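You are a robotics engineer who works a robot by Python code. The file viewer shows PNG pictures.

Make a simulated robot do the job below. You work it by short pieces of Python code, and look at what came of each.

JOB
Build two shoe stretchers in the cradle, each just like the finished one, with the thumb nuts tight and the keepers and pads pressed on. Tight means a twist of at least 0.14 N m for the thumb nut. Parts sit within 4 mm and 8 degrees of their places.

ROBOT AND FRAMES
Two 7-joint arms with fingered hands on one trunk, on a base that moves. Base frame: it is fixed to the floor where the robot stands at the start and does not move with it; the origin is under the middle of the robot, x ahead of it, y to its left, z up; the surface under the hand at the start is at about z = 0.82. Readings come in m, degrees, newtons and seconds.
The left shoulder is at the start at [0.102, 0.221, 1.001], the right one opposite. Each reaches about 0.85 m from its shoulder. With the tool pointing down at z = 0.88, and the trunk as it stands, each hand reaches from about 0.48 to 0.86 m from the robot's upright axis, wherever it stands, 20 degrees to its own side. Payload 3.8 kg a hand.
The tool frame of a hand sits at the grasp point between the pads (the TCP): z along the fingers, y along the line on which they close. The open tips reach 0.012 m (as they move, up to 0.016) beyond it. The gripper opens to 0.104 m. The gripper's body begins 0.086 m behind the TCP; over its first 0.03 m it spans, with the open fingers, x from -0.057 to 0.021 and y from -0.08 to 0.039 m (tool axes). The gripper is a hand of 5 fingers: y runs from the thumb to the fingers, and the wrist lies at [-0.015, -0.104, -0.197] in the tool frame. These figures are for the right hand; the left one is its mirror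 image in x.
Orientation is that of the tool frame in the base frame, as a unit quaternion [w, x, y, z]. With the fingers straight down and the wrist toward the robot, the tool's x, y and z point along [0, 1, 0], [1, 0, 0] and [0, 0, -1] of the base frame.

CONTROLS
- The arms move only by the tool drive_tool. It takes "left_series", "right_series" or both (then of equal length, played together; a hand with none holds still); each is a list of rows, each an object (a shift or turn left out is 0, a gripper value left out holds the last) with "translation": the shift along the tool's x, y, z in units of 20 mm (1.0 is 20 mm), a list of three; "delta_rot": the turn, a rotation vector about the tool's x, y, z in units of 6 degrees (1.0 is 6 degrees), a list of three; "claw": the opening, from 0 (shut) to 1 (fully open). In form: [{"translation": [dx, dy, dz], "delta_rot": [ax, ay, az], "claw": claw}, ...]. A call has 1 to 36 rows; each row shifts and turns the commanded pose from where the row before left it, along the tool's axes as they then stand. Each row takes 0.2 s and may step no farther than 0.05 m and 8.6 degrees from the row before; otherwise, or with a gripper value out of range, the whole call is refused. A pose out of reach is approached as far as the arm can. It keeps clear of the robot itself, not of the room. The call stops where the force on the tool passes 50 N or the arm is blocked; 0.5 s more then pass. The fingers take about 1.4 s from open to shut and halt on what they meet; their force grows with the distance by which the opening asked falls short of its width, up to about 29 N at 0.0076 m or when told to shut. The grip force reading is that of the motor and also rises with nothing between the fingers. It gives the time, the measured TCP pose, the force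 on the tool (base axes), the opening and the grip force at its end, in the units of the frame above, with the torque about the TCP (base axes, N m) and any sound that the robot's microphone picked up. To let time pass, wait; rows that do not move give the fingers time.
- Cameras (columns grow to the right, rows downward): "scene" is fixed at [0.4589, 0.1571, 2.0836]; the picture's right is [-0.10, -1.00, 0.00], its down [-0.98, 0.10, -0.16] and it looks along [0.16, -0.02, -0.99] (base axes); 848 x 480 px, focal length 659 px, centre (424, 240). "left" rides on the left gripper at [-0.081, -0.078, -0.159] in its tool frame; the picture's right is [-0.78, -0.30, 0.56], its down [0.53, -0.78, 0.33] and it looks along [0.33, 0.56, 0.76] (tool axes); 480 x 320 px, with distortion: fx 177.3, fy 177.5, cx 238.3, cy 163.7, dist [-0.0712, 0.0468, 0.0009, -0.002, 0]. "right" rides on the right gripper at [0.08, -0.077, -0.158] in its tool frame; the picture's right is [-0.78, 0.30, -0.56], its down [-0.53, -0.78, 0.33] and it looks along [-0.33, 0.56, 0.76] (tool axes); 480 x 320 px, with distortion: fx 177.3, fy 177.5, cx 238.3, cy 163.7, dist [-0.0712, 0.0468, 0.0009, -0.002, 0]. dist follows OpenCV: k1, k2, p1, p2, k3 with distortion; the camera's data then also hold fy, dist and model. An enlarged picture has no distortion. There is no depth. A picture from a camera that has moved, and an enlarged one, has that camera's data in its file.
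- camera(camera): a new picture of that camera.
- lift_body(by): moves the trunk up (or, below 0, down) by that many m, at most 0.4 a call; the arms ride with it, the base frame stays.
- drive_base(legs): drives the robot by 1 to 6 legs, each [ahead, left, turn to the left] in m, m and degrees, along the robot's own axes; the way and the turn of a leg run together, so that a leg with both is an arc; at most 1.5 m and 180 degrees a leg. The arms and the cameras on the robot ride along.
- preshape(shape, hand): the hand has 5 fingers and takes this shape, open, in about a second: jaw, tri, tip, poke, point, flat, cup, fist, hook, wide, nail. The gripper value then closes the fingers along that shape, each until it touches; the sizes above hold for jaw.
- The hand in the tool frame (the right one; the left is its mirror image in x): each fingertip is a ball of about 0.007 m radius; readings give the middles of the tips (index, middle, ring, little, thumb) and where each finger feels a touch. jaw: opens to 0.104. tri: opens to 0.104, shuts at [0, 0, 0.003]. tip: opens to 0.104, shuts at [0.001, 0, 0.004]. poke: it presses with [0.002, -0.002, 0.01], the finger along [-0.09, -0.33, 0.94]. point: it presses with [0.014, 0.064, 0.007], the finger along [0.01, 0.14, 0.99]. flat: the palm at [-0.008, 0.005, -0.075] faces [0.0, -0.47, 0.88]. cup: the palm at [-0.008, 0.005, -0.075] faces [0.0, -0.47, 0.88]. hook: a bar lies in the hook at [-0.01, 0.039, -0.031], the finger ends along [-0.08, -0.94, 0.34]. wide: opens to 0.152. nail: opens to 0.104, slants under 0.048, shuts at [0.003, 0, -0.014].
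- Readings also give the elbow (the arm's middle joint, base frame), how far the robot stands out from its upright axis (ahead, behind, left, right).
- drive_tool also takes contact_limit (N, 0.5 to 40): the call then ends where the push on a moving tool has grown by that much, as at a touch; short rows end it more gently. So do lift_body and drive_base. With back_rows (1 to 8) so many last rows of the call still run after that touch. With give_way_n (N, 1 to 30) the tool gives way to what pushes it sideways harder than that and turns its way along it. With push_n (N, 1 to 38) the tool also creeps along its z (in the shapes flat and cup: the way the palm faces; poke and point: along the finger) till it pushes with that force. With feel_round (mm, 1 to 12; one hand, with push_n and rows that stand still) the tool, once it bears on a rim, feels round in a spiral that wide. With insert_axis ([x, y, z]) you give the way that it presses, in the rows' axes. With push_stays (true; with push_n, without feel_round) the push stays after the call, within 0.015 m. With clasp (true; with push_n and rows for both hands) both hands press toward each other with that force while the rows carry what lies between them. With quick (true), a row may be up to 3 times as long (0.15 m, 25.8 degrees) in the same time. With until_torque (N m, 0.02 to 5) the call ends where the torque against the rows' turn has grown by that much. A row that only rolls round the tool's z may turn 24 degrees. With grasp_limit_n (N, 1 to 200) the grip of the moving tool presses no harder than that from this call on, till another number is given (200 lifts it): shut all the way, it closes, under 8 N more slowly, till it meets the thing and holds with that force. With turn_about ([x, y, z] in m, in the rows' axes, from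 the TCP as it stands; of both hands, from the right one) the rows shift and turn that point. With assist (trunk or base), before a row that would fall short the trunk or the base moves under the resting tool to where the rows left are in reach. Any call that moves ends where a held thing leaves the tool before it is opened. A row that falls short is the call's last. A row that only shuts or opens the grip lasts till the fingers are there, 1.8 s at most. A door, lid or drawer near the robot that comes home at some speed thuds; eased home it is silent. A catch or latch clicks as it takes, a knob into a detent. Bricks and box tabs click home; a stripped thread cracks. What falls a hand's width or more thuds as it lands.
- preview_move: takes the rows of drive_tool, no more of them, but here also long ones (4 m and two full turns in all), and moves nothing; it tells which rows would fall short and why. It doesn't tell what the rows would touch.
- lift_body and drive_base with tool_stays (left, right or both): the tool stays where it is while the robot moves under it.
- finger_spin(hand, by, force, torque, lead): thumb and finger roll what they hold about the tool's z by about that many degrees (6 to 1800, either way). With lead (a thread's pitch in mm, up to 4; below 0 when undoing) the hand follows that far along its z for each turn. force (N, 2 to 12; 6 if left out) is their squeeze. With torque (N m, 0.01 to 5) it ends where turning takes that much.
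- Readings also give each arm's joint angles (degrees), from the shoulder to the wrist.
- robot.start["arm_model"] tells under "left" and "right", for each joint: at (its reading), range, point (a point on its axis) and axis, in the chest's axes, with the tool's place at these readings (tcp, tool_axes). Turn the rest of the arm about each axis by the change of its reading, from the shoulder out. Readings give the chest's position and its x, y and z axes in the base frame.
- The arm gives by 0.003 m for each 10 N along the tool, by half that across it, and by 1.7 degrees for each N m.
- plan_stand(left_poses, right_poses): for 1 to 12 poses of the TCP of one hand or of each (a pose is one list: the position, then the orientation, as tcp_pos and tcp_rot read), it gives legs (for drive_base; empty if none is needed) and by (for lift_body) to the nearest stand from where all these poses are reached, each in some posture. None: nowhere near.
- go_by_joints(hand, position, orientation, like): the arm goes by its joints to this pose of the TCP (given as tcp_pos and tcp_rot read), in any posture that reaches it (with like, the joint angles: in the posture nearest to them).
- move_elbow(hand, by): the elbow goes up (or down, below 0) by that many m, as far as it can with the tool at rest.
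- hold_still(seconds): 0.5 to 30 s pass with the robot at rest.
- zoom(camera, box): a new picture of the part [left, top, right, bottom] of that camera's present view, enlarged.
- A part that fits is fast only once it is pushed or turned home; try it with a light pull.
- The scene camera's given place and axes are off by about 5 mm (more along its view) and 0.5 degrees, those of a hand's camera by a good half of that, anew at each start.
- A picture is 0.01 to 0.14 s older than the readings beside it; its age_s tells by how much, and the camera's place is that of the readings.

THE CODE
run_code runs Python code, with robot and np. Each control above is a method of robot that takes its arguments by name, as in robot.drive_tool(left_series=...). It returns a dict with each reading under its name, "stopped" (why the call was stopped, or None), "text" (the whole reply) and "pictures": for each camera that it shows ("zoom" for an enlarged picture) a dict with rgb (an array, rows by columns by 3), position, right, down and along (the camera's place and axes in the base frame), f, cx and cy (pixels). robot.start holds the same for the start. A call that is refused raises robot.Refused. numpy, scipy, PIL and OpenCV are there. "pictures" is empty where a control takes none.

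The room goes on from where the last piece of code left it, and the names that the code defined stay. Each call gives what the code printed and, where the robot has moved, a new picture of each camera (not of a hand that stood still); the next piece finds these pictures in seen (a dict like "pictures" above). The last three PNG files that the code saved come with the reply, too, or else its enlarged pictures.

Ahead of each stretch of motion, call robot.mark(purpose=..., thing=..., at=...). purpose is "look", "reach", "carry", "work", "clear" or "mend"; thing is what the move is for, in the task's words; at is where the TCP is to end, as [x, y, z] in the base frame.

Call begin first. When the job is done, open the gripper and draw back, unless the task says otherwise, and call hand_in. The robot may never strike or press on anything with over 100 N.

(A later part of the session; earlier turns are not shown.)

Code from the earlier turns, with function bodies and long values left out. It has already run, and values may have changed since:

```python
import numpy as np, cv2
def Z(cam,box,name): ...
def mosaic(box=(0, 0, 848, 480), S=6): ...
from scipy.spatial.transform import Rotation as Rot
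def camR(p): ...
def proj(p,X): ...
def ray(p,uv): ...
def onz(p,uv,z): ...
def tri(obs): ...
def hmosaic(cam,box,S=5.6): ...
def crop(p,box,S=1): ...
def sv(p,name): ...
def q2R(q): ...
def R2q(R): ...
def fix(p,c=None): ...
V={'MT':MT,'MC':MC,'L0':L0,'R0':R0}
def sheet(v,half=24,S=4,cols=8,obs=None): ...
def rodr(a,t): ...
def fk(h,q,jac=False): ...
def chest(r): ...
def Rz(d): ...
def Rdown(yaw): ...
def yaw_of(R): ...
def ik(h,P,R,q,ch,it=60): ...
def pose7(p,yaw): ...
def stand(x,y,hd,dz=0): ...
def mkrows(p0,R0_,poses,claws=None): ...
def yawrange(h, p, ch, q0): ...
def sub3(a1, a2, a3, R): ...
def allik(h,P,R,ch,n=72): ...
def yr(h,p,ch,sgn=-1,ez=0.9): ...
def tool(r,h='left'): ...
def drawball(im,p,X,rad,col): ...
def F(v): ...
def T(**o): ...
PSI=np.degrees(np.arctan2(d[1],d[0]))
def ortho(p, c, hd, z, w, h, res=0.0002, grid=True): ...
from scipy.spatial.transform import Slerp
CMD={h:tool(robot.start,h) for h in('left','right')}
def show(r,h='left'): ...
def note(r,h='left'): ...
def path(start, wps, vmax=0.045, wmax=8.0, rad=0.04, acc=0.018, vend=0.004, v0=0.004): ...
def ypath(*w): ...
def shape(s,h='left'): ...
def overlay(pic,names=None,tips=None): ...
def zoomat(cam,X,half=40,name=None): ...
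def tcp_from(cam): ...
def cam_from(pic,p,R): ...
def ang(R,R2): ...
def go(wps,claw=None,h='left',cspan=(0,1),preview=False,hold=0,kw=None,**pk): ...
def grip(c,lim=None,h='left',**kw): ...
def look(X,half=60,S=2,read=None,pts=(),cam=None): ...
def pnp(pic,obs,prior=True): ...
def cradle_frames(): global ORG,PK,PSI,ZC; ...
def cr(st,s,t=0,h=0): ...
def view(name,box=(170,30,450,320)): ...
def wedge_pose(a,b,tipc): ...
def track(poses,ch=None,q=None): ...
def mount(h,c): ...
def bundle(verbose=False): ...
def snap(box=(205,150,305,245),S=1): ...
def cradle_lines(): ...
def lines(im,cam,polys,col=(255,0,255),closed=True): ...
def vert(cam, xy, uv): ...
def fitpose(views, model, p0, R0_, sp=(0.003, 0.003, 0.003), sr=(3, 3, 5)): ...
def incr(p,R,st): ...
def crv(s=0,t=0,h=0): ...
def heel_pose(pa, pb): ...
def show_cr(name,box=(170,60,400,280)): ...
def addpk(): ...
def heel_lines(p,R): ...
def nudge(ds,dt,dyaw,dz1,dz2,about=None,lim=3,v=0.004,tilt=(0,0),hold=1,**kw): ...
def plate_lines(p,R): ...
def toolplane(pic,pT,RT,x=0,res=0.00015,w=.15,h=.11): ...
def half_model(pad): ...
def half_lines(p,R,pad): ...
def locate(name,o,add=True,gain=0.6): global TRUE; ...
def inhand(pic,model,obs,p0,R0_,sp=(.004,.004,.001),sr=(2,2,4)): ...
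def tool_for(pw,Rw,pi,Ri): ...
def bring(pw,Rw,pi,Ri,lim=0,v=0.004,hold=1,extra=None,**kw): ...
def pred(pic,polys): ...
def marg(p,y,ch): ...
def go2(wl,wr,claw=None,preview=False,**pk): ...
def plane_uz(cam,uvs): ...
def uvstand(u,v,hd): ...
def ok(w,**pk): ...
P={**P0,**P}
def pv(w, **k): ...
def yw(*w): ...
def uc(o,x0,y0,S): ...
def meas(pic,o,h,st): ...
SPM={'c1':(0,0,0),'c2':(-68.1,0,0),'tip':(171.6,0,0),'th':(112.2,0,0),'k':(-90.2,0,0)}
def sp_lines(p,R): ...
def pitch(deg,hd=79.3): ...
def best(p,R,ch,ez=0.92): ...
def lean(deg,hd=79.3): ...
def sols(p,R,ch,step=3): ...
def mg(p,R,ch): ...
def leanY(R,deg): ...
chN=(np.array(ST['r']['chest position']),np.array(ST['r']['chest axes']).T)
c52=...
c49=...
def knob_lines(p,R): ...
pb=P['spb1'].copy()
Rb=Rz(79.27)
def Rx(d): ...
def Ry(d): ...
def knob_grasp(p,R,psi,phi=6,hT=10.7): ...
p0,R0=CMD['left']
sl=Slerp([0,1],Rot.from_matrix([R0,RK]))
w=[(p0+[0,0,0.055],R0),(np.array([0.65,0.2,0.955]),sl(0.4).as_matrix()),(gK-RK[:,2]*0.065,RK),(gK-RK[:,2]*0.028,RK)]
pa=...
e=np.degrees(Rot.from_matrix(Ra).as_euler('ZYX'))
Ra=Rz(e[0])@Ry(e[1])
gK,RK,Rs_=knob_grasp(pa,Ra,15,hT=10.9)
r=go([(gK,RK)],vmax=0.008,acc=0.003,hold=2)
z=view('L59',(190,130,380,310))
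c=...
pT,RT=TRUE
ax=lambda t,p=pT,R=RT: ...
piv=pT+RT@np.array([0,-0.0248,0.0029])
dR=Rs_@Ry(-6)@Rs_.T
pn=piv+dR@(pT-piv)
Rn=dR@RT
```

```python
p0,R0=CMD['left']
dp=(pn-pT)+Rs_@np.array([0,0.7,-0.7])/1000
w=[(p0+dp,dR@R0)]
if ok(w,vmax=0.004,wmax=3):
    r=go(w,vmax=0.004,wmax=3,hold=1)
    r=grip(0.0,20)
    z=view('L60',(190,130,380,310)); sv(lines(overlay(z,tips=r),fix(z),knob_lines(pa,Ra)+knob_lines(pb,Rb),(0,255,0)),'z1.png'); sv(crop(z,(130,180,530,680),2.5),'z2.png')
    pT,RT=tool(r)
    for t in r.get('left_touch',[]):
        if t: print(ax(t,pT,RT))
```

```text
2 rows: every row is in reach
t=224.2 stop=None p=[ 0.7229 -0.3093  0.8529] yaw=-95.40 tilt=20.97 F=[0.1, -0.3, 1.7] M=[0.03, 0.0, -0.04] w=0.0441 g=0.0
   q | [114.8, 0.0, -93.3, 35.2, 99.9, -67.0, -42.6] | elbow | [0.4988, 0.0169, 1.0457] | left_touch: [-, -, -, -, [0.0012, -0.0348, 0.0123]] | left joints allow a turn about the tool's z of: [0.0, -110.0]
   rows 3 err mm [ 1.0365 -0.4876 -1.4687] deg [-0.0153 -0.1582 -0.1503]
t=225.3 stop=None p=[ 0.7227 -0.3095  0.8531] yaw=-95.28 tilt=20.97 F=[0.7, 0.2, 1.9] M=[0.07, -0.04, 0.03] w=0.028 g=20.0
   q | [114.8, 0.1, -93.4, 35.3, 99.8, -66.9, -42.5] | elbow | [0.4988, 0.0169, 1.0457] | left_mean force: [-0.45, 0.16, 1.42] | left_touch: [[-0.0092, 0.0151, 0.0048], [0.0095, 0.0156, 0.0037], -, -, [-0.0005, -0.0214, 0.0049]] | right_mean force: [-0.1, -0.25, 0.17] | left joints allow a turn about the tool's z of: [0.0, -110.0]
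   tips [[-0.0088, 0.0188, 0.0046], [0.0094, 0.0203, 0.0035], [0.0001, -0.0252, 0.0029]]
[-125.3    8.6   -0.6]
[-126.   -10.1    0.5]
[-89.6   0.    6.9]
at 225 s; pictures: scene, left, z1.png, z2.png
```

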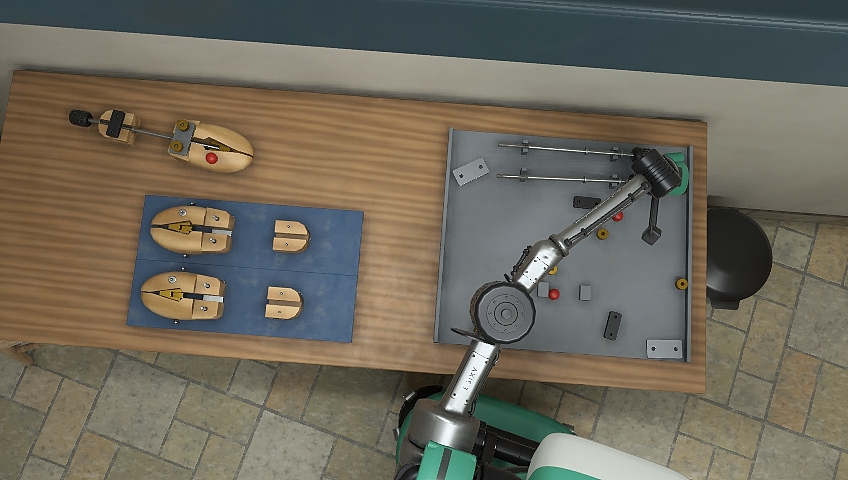

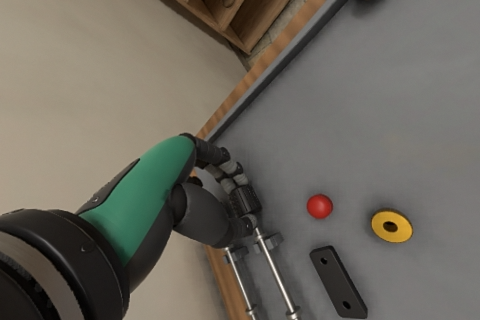

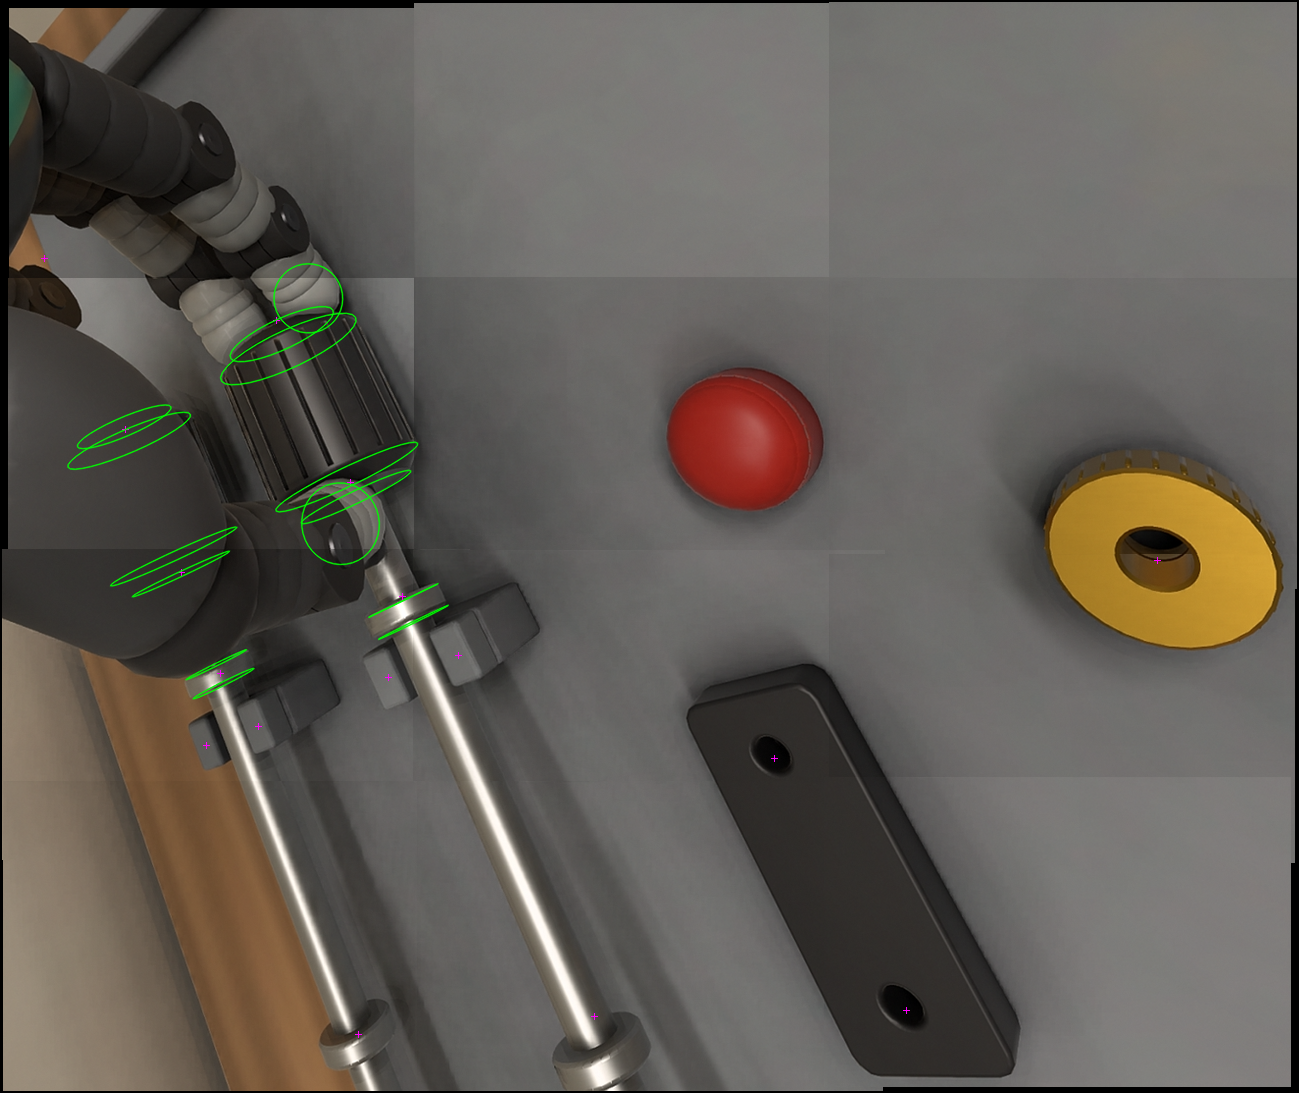

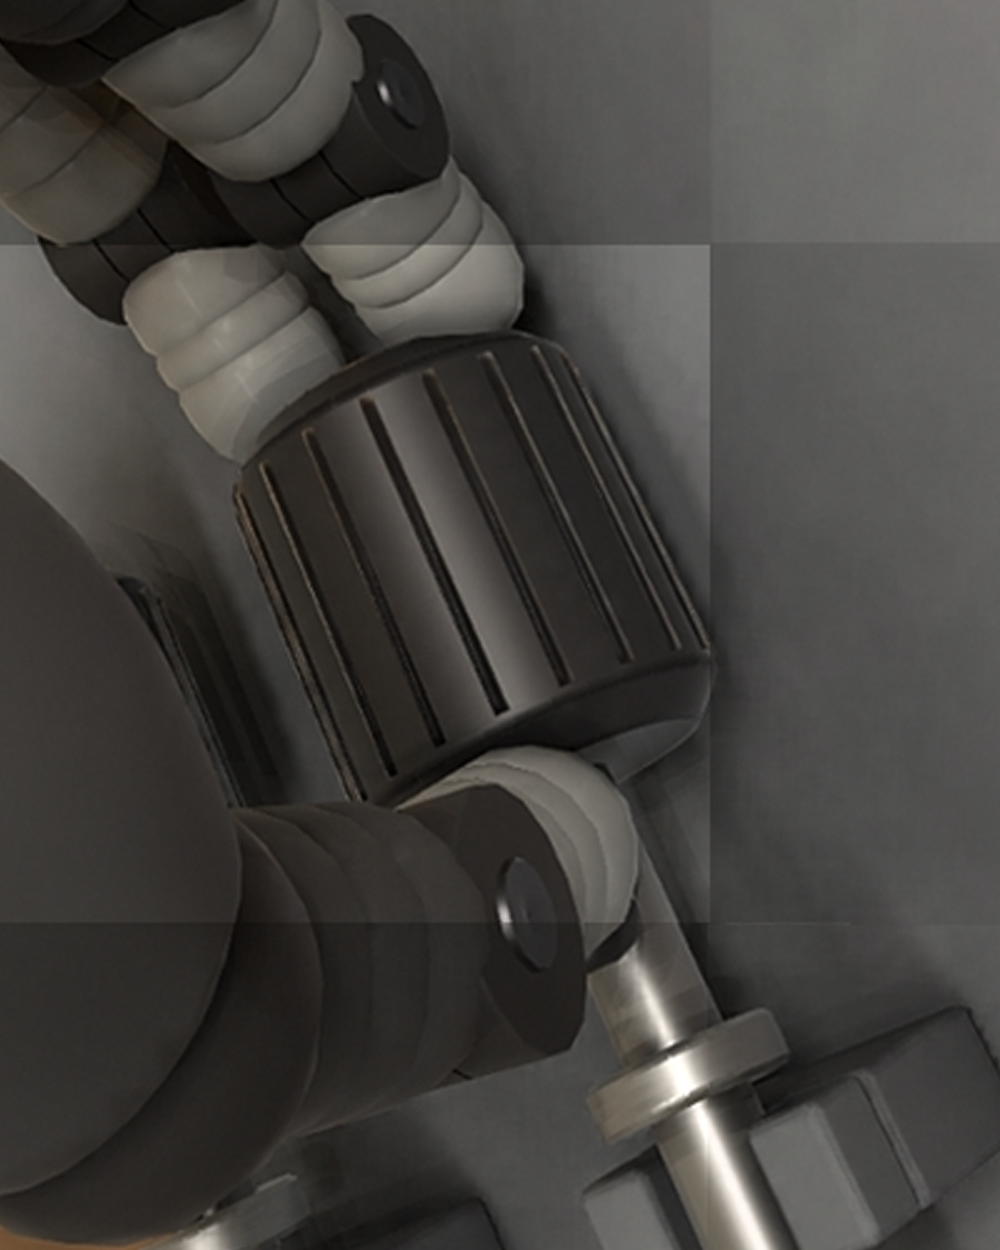

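```python
robot.mark(purpose='carry',thing='spindle',at=[float(v) for v in cr('F',-214,0,26)])
p0,R0=CMD['left']
r=go([(p0+[-0.001,0,0.016],R0)],vmax=0.007,acc=0.004,hold=3)
z=view('L61',(190,130,380,320)); sv(overlay(z,tips=r),'z1.png')
V['S61']=zoomat('scene',P['spa1'],100); sv(V['S61'],'z2.png'); sv(crop(V['S61'],(20,150,200,280),6),'z3.png')
```

```text
t=226.7 stop=None p=[ 0.7213 -0.31    0.868 ] yaw=-95.31 tilt=20.79 F=[-0.6, -0.4, -1.0] M=[-0.07, -0.03, -0.02] w=0.0257 g=19.9
   q | [115.9, -0.1, -92.4, 34.8, 99.9, -68.3, -42.7] | elbow | [0.5018, 0.0168, 1.0528] | left_mean force: [0.3, -0.23, -1.31] | left_touch: [[-0.0091, 0.0152, 0.0046], [0.0093, 0.0155, 0.004], -, -, [0.0, -0.0201, 0.0022]] | right_mean force: [0.26, 0.1, -0.01] | left joints allow a turn about the tool's z of: [0.0, -110.0]
   rows 6 err mm [ 0.4365 -1.1876 -2.3687] deg [-0.1498 -0.0358 -0.0334]
at 227 s; pictures: scene, left, z1.png, z2.png, z3.png
```

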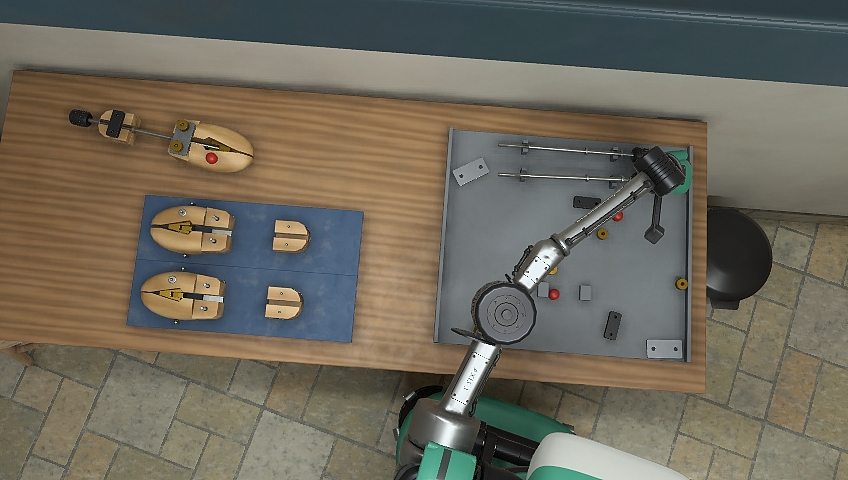

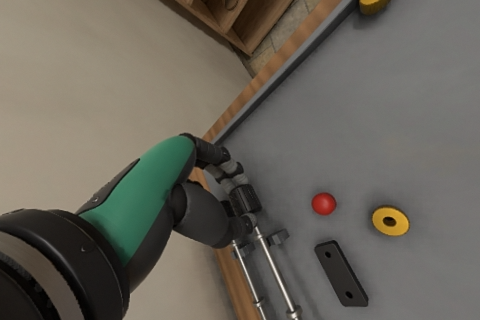

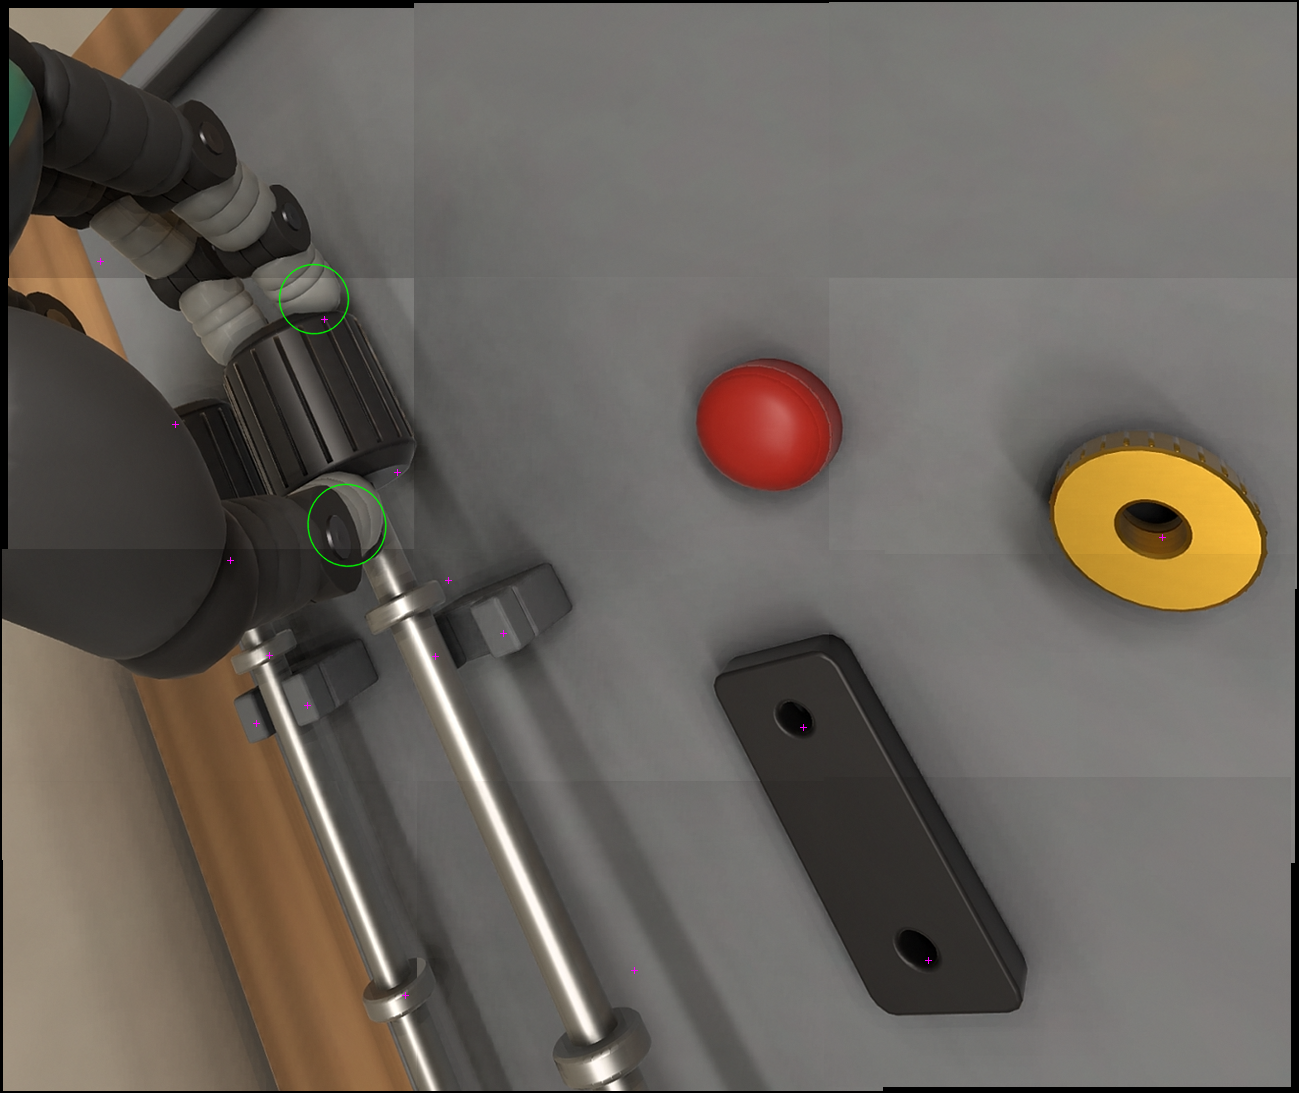

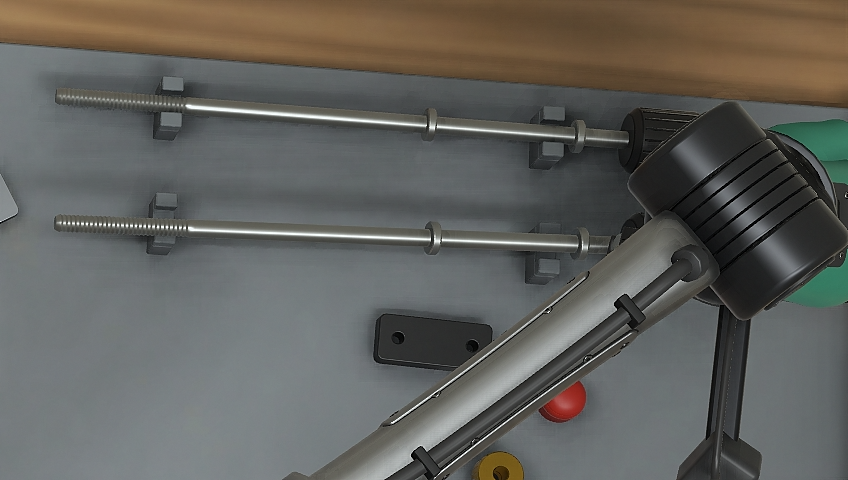

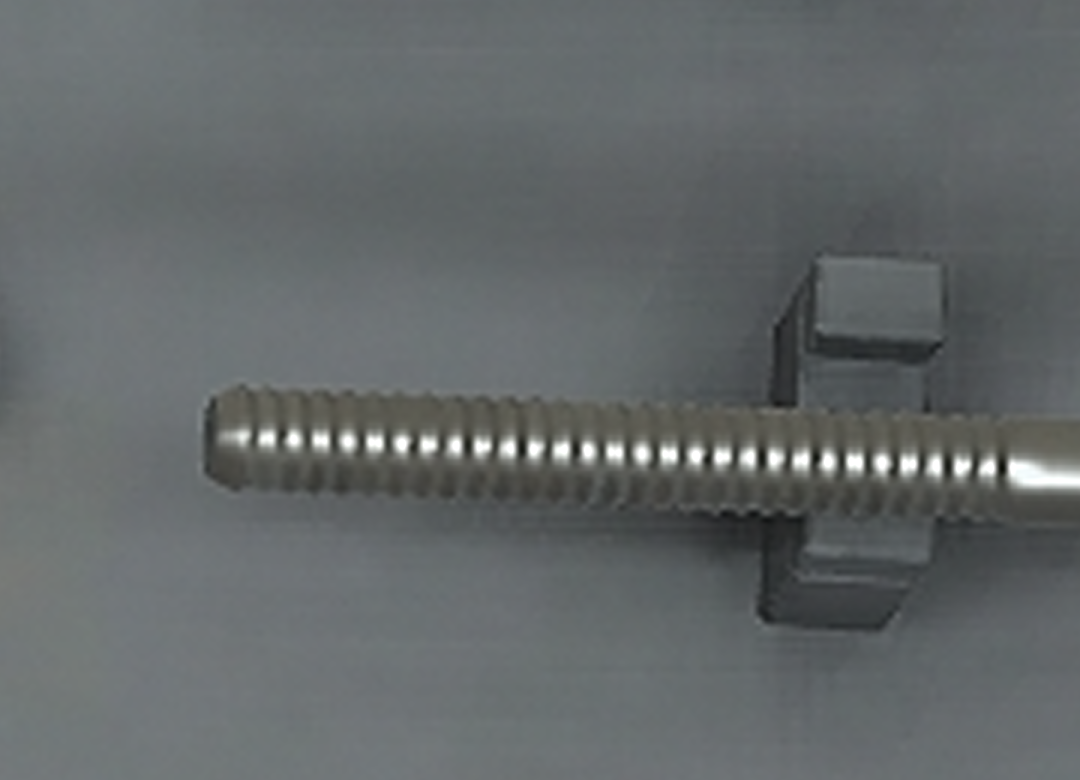

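```python
c=locate('L61',{'k1a':(917,949),'k1b':(794,718),'n3':(1153,529),'spb2':(264,651),'spb1':(398,990),'spfa2':(495,627),'spfb2':(300,703),'spfb1':(252,717)},gain=0.8)
oS={**uc({'tip':(212,437),'th':(1003,470)},20,150,6),'c1':(433,238),'c2':(584,243.5)}
ph,Rh=fitpose([(c,{'c1':(602,1050),'c2':(405,606)}),(fix(V['S61']),oS)],SPM,pa+[0,0,0.015],Ra,sp=(.005,.005,.005),sr=(5,5,5))
def noroll(R):
    x=R[:,0]; return Rz(np.degrees(np.arctan2(x[1],x[0])))@Ry(-np.degrees(np.arcsin(x[2])))
Rh=noroll(Rh); print(ph,np.degrees(Rot.from_matrix(Rh).as_euler('ZYX')))
pi,Ri=TRUE[1].T@(ph-TRUE[0]),TRUE[1].T@Rh@Rx(-15)     # spindle frame rolled with the hand
hvS=cr('F',-103.8,0.3,60); RwS=Rz(PSI-0.2)
tp,tR=tool_for(hvS,RwS,pi,Ri); print(tp,tR.round(3))
p0,R0=CMD['left']; sl=Slerp([0,1],Rot.from_matrix([R0,tR]))
w=[(p0+[-0.012,0.01,0.045],R0),(np.array([0.69,-0.1,0.935]),sl(0.4).as_matrix()),(tp+crv(-110,0,25),tR),(tp+crv(-15,0,15),tR),(tp,tR)]
pp=path(CMD['left'],w,vmax=0.035,acc=0.008)
print([incr(p_+R_@(pi+Ri@[.1716,0,0]),np.eye(3),'F')[0].round(0).tolist() for p_,R_ in pp])
ok(w+[(tp-[0,0,0.041],tR)],vmax=0.035,acc=0.008)
```

```text
pnp res [1.3, 2.1, 0.5, 1.6, -3.3, -0.7, -1.0, -0.7, 0.4, -1.1, 1.0, 0.2, 1.2, -3.8, -1.7, 0.9] d [ 1.0275  0.9222 -0.1495] [-0.0603  0.1016 -0.0048]
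  vision tcp [ 0.7211 -0.3091  0.8688] yaw -95.32 minus cmd [ 0.1981 -0.2438 -1.6183] [-0.1383 -0.1039 -0.0638] minus reading [-0.2385  0.9438  0.7505]
fit res [-0.2, -0.2, -0.6, 0.3, 0.1, -0.1, 0.1, -0.0, 0.1, 0.7, -3.7, 1.4]
  shift [-2.2138 -0.85    2.4082] turn [ 2.3088 -0.3945  1.2828] sd [0.28 0.11 0.32] [0.81 4.96 0.39]
[ 0.7386 -0.2001  0.8684] [82.647  -4.9297  0.    ]
[0.6738 0.2928 0.9099] [[ 0.981 -0.193  0.036]
 [-0.196 -0.968  0.157]
 [ 0.005 -0.161 -0.987]]
[[-514.0, -141.0, 51.0], [-512.0, -137.0, 65.0], [-505.0, -131.0, 82.0], [-482.0, -123.0, 91.0], [-450.0, -115.0, 93.0], [-418.0, -107.0, 94.0], [-386.0, -99.0, 96.0], [-353.0, -91.0, 98.0], [-321.0, -82.0, 99.0], [-289.0, -73.0, 99.0], [-257.0, -64.0, 97.0], [-225.0, -55.0, 96.0], [-193.0, -45.0, 94.0], [-161.0, -36.0, 92.0], [-129.0, -26.0, 90.0], [-98.0, -17.0, 88.0], [-66.0, -8.0, 86.0], [-33.0, -2.0, 83.0], [0.0, -0.0, 81.0], [29.0, -0.0, 77.0], [51.0, -0.0, 74.0], [62.0, -0.0, 65.0], [68.0, -0.0, 60.0]]
24 rows: every row is in reach
at 227 s; pictures: scene
```

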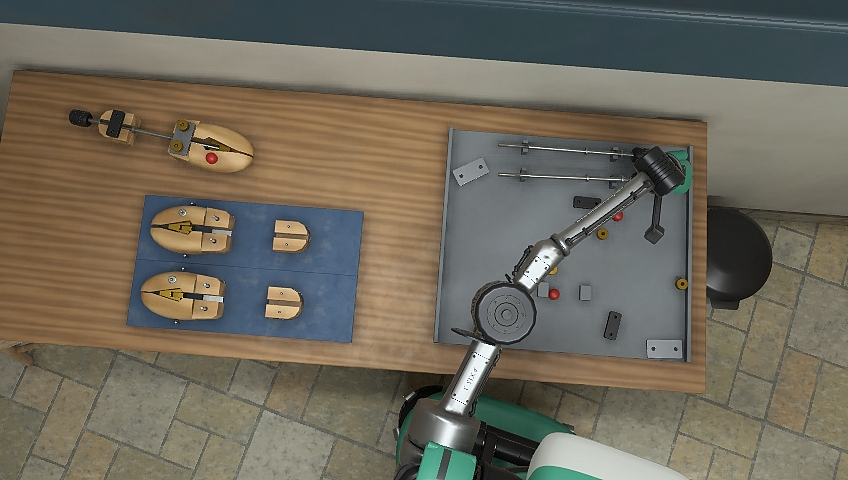

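```python
hvS=cr('F',-103.8,0.3,55); tp,tR=tool_for(hvS,RwS,pi,Ri)
w=[(p0+[-0.012,0.01,0.045],R0),(np.array([0.69,-0.1,0.93]),sl(0.4).as_matrix()),(tp+crv(-110,0,25),tR),(tp+crv(-15,0,15),tR),(tp,tR)]
r=go(w,vmax=0.035,acc=0.008,hold=2)
z=view('L62',(190,130,380,320)); sv(pred(z,sp_lines(hvS,RwS)),'z1.png')
V['S62']=zoomat('scene',cr('F',-60,0,50),110); sv(pred(V['S62'],sp_lines(hvS,RwS)),'z2.png')
```

```text
t=231.8 stop=None p=[0.674 0.291 0.906] yaw=-101.29 tilt=8.98 F=[-0.6, 0.0, -1.0] M=[-0.05, 0.01, 0.0] w=0.0256 g=20.1
   q | [119.8, 91.0, -83.2, 83.1, 116.2, -103.5, -76.4] | elbow | [0.3957, 0.4225, 1.0155] | left_mean force: [0.05, -0.26, -1.51] | left_touch: [[-0.0089, 0.0151, 0.0043], [0.0097, 0.0147, 0.0036], -, -, [0.0001, -0.0201, 0.0034]] | right_mean force: [0.04, -0.12, 0.13] | left joints allow a turn about the tool's z of: [20.0, -150.0]
   rows 25 err mm [ 0.1617 -1.7624  1.0568] deg [-0.1888  0.3984  0.052 ]
at 232 s; pictures: scene, left, z1.png, z2.png
```

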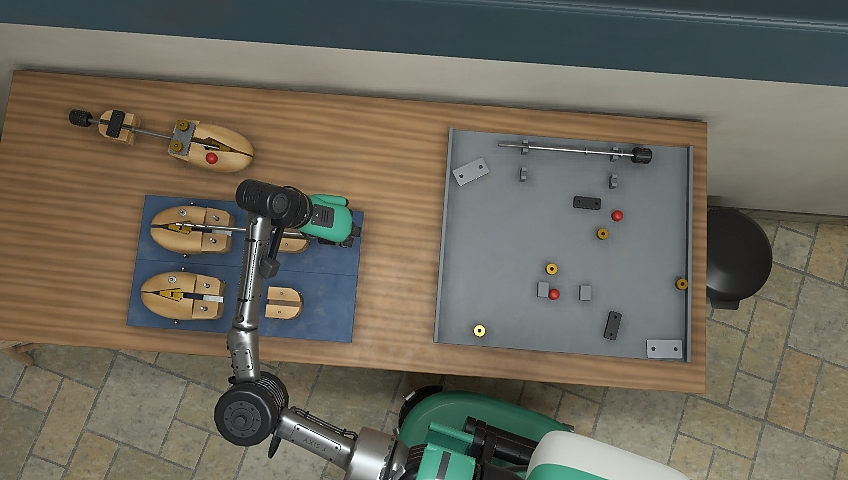

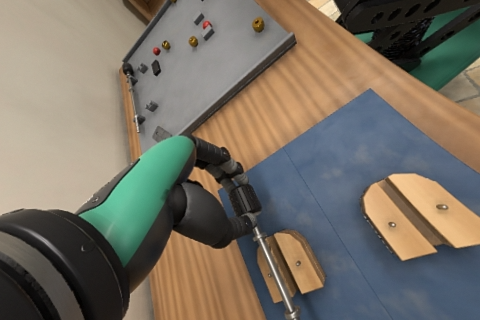

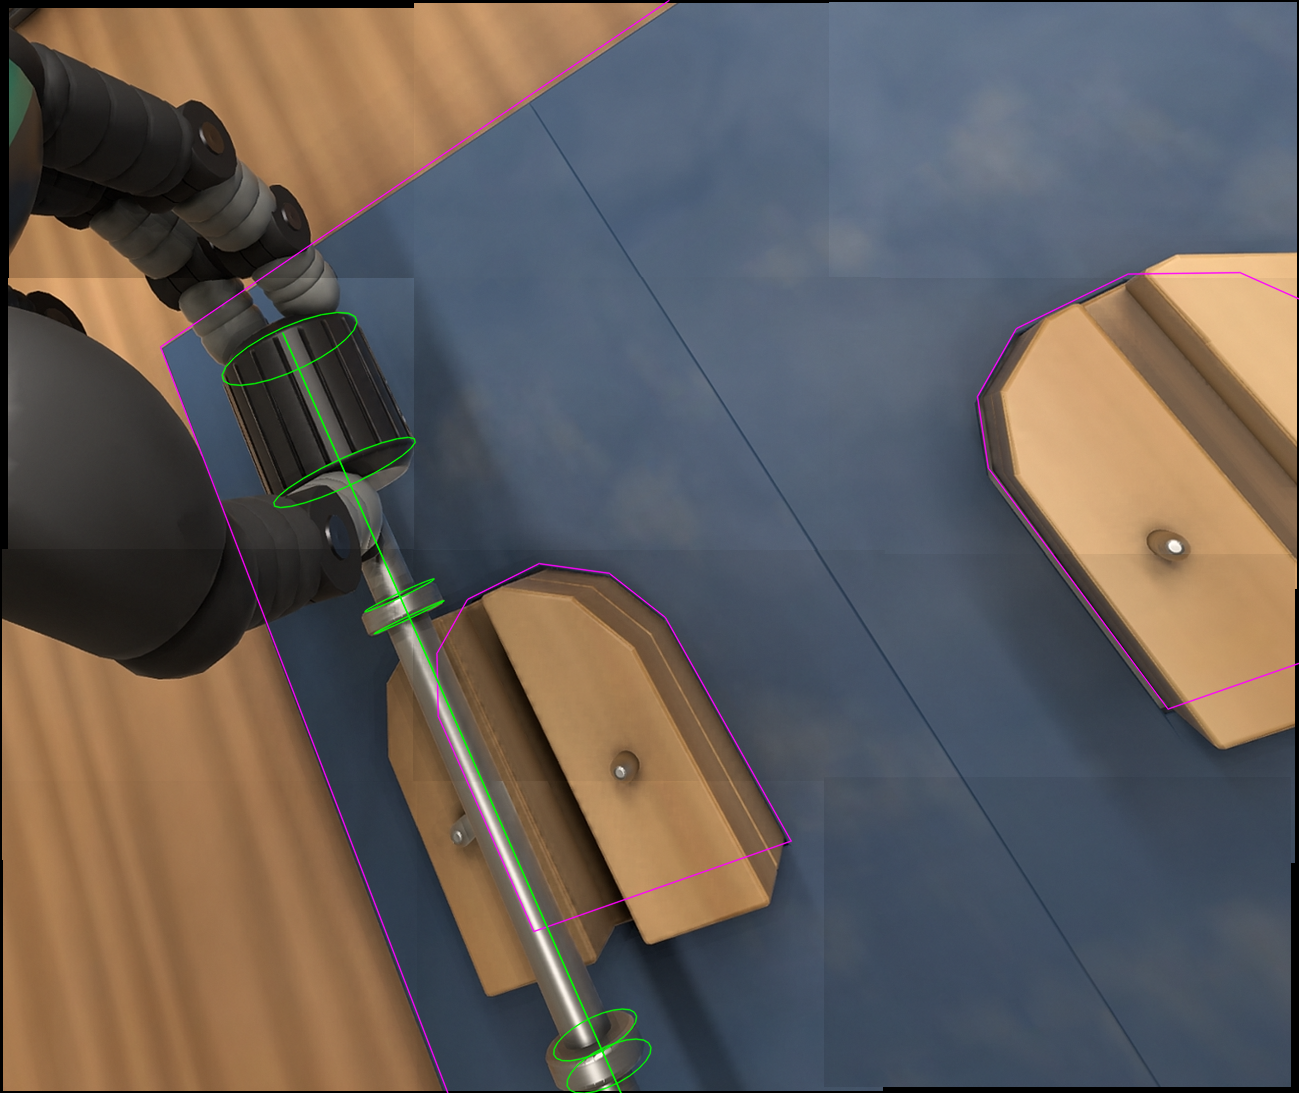

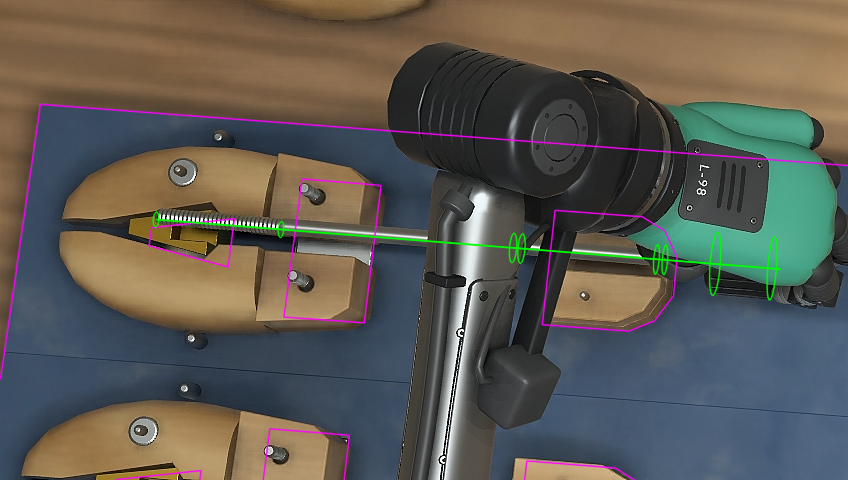

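```python
sv(crop(V['S58h'],(300,130,570,360),5),'z3.png')
V['S62t']=zoomat('scene',cr('F',30,0,50),70); sv(crop(V['S62t'],(220,120,620,340),4),'z2.png')
sv(crop(V['L62'],(340,500,1220,1090),1.8),'z1.png')
```

```text
at 232 s; pictures: z3.png, z2.png, z1.png
```

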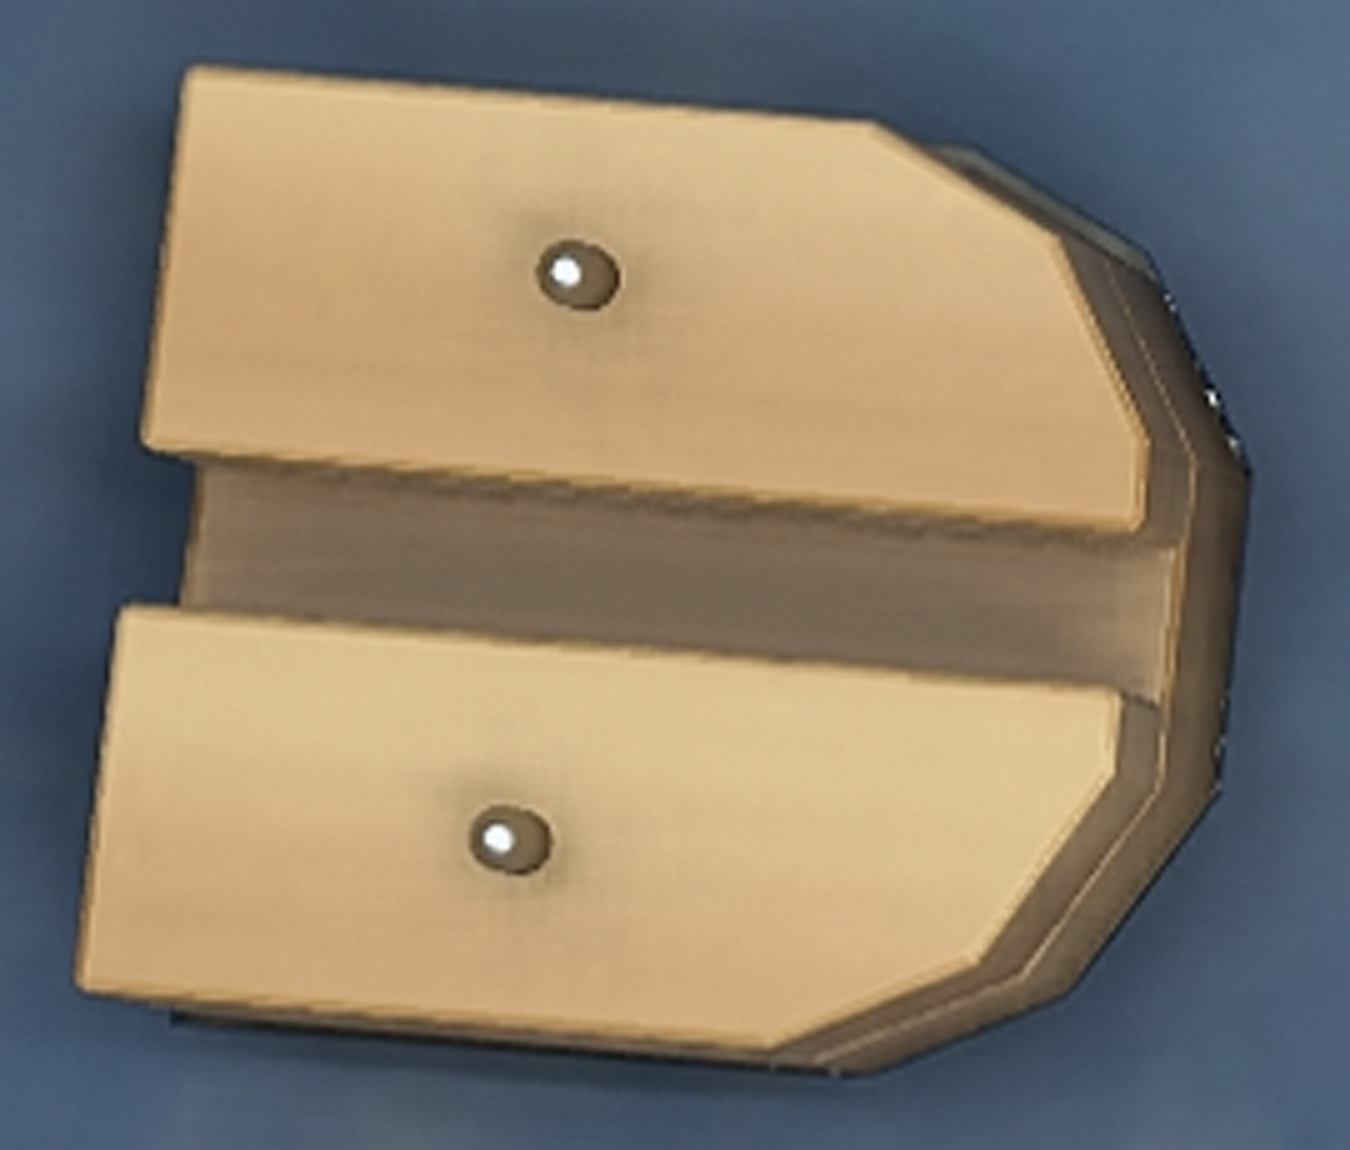

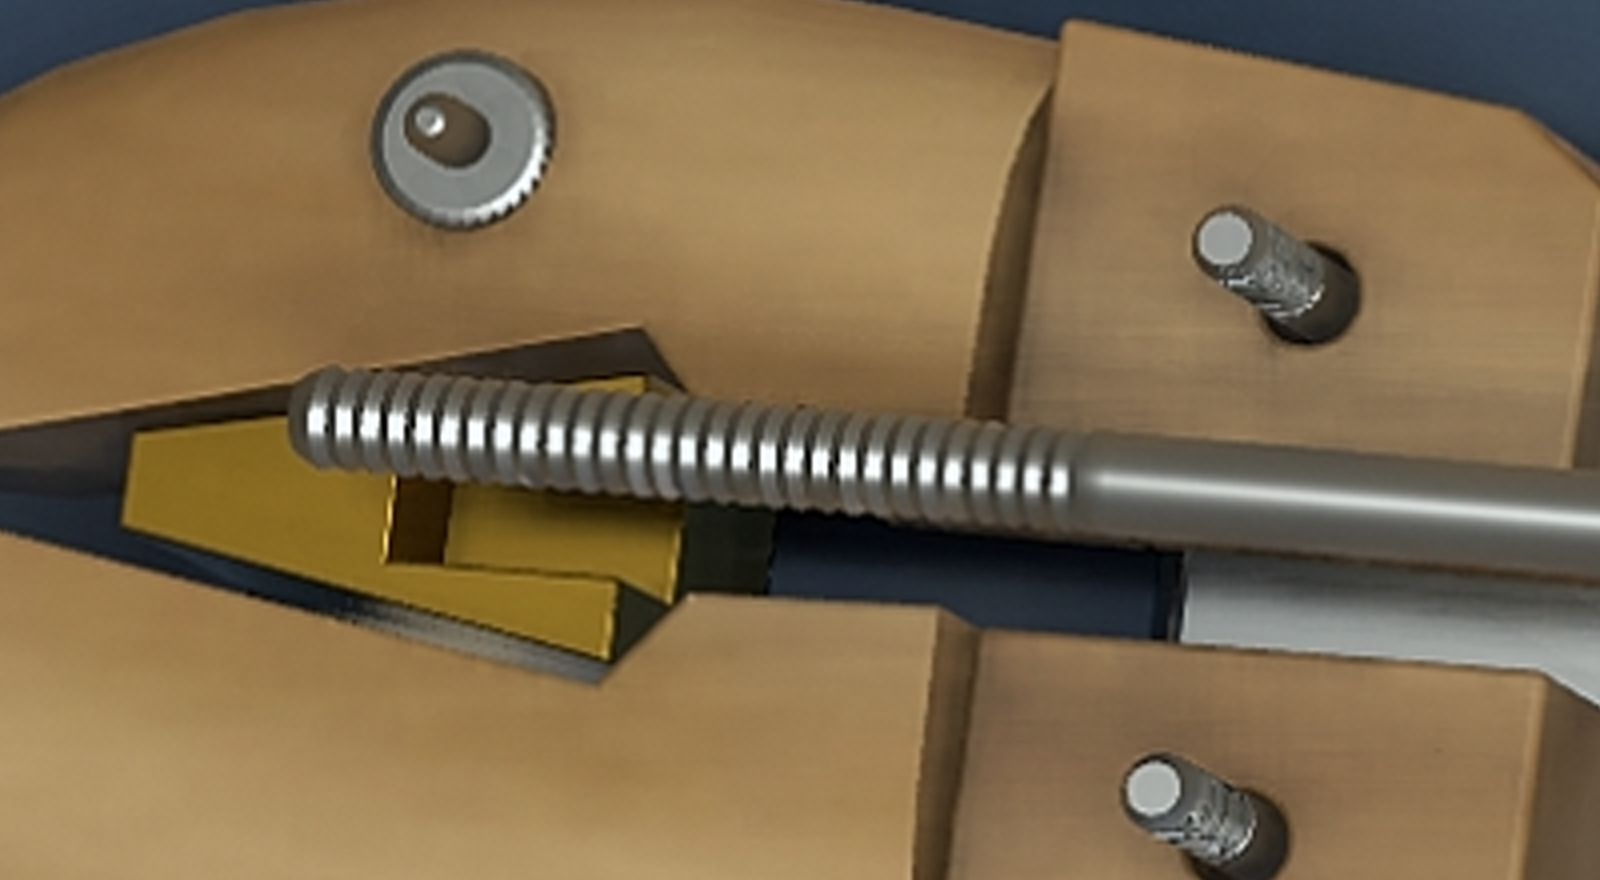

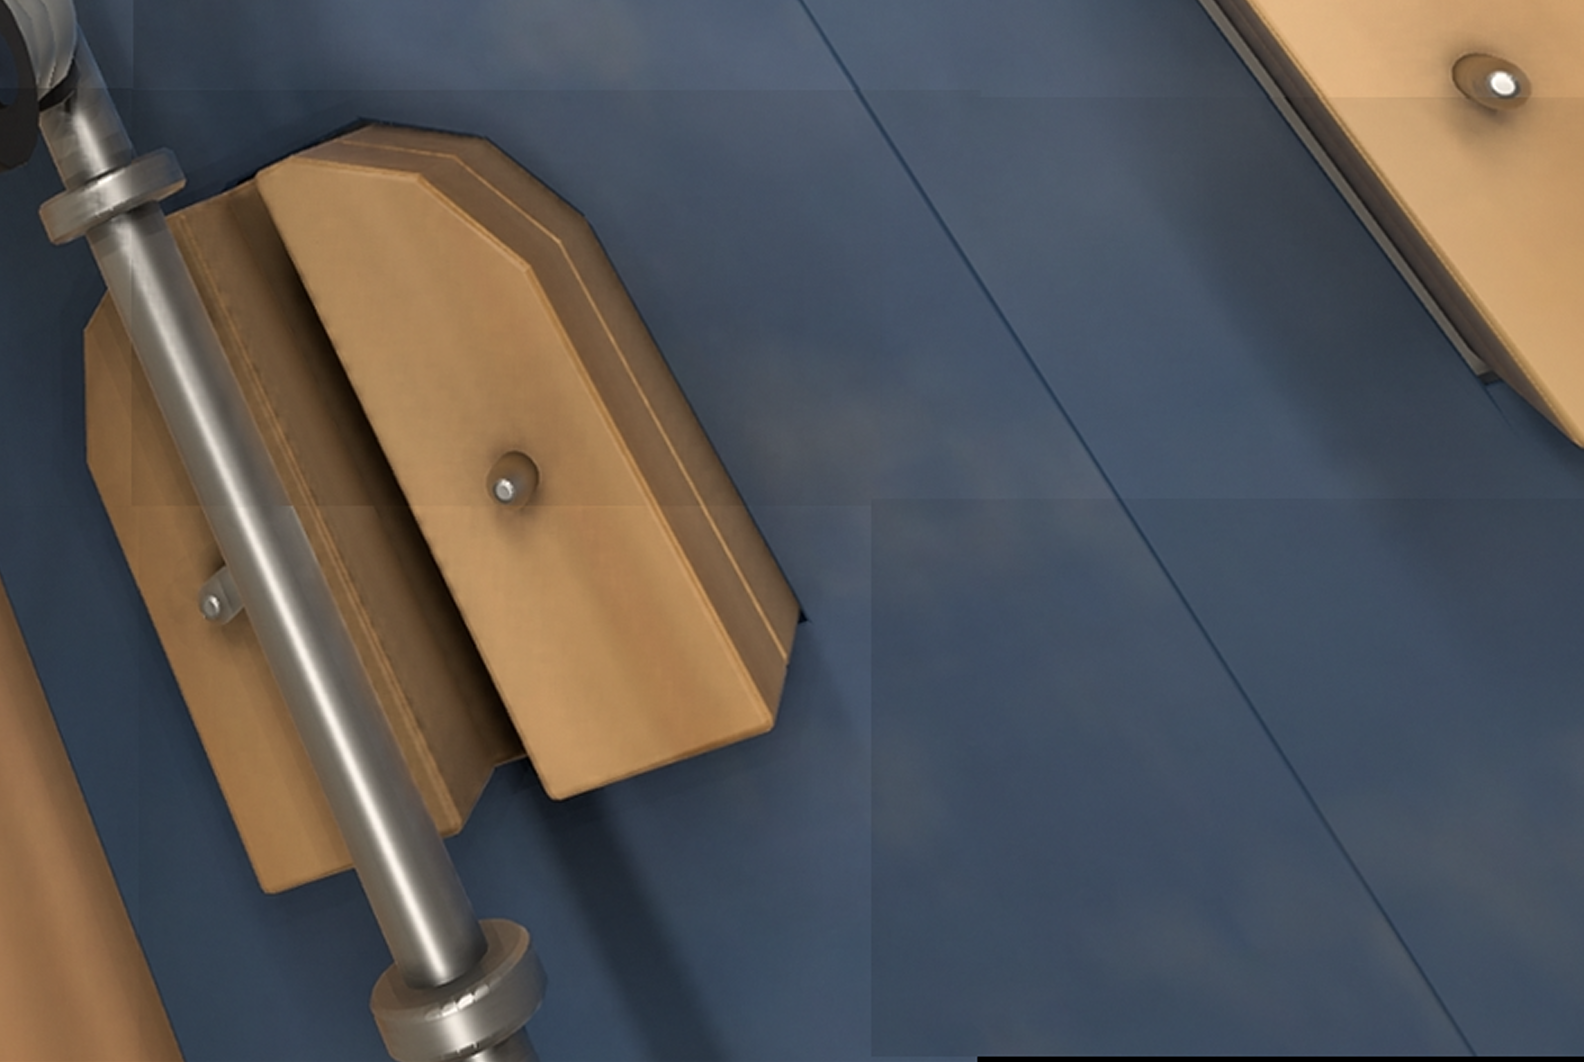

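```python
cFh=fix(V['S45h']); cNh=fix(V['S58h']); c53=V['L53']['fit']
for k,(cam,uvS,uvL) in {'pinFr':(cFh,(568,267),(724,24)),'pinFl':(cFh,(507,816),(832,131)),'pinNr':(cNh,(565,270),(1217,505)),'pinNl':(cNh,(498,837),(1411,699))}.items():
    X,e=tri([(cam,np.array(uc({0:uvS},300,130,5)[0])),(c53,np.array(uc({0:uvL},320,10,1.7)[0]))]); P[k]=X; print(k,incr(X,np.eye(3),k[3])[0],round(max(e)*1000,2))
m=meas(V['S45h'],uc({'hF_gfr':(151,450),'hF_gfl':(132,606),'hF_grr':(1136,525),'hF_grl':(1117,682),'hF_fr':(192,86),'hF_fl':(90,975)},300,130,5),29.3,'F'); P.update(m)
m=meas(V['S58h'],uc({'hN_gfr':(141,446),'hN_gfl':(119,605),'hN_grr':(1141,529),'hN_grl':(1121,692),'hN_fr':(186,66),'hN_fl':(75,990)},300,130,5),29.3,'N'); P.update(m)
o={**uc({'pinFl':(504,489),'pinFr':(211,604),'pinNr':(1501,84),'Fh7':(808,622),'Nh0':(1483,386),'hF_fl':(773,729),'hF_gfl':(556,801),'hF_fr':(266,895),'Fh4':(362,118)},340,500,1.8),'cFR':(162,349),'Nh2':(1015,328),'Nh3':(1127,277)}
c=locate('L62',o,gain=0.8)
oS=uc({'tip':(296,413),'th':(1080,486)},220,120,4)
oL=uc({'c1':(460,996),'c2':(113,196)},340,500,1.8)
SPM['kc']=(-107.6,0,0); oL['kc']=(318,410)
ph,Rh=fitpose([(c,oL),(fix(V['S62t']),oS)],SPM,hvS,RwS,sp=(.003,.003,.002),sr=(2,2,3)); Rh=noroll(Rh)
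for s in (-107.6,-68.1,0,171.6): print(s,incr(ph+Rh@[s/1000,0,0],Rh,'F')[0])
print(np.degrees(Rot.from_matrix(Rz(-PSI)@Rh).as_euler('ZYX')))
pi2,Ri2=TRUE[1].T@(ph-TRUE[0]),TRUE[1].T@Rh; print('knob in tool before/after',(pi+Ri@[-.1076,0,0])*1000,(pi2+Ri2@[-.1076,0,0])*1000)
sv(lines(V['L62']['rgb'].copy(),c,sp_lines(ph,Rh),(0,255,0))[250:,150:850],'z1.png')
```

```text
pinFr [-133.9   -16.07   38.95] 0.08
pinFl [-133.83   17.97   38.83] 0.07
pinNr [-134.38  -16.6    38.73] 0.07
pinNl [-134.08   17.42   38.79] 0.13
hF_gfr [-107.49   -4.37   29.3 ]; hF_gfl [-107.41    5.39   29.3 ]; hF_grr [-168.28   -4.35   29.3 ]; hF_grl [-168.13    5.47   29.3 ]; hF_fr [-107.48  -27.23   29.3 ]; hF_fl [-107.39   28.37   29.3 ]; 
hN_gfr [-108.06   -4.61   29.3 ]; hN_gfl [-107.82    5.04   29.3 ]; hN_grr [-168.83   -4.19   29.3 ]; hN_grl [-168.65    5.68   29.3 ]; hN_fr [-108.18  -27.71   29.3 ]; hN_fl [-107.79   28.24   29.3 ]; 
pnp res [-0.5, 0.2, -1.4, 1.1, 2.5, -0.1, -0.1, -0.3, 4.1, -0.2, 3.3, -1.3, 0.0, -0.7, 2.9, -1.4, -2.7, 0.4, -0.4, -2.0, -37.5, 72.3, -110.5, 55.3] d [1.7062 1.5069 1.0539] [ 0.0243 -0.1556  0.0249]
  vision tcp [0.6737 0.2928 0.9051] yaw -101.18 minus cmd [-0.1555  0.0146  0.1429] [-0.2707  0.1601  0.1175] minus reading [-0.3172  1.777  -0.9139]
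fit res [0.3, 0.2, 0.3, -1.0, -0.4, 0.5, -0.1, 0.4, 0.3, -1.0]
  shift [ 0.6367 -0.0522 -0.1319] turn [ 0.1385 -0.0268 -0.3364] sd [0.18 0.11 0.35] [0.44 1.96 0.09]
-107.6 [-211.33    0.67   54.6 ]
-68.1 [-171.83    0.3    54.7 ]
0 [-103.73   -0.34   54.87]
171.6 [67.86 -1.94 55.29]
[-0.5364 -0.1411  0.    ]
knob in tool before/after [ 0.7462 -0.5818 10.6486] [ 0.9266 -0.6372 11.191 ]
at 232 s; pictures: z1.png
```

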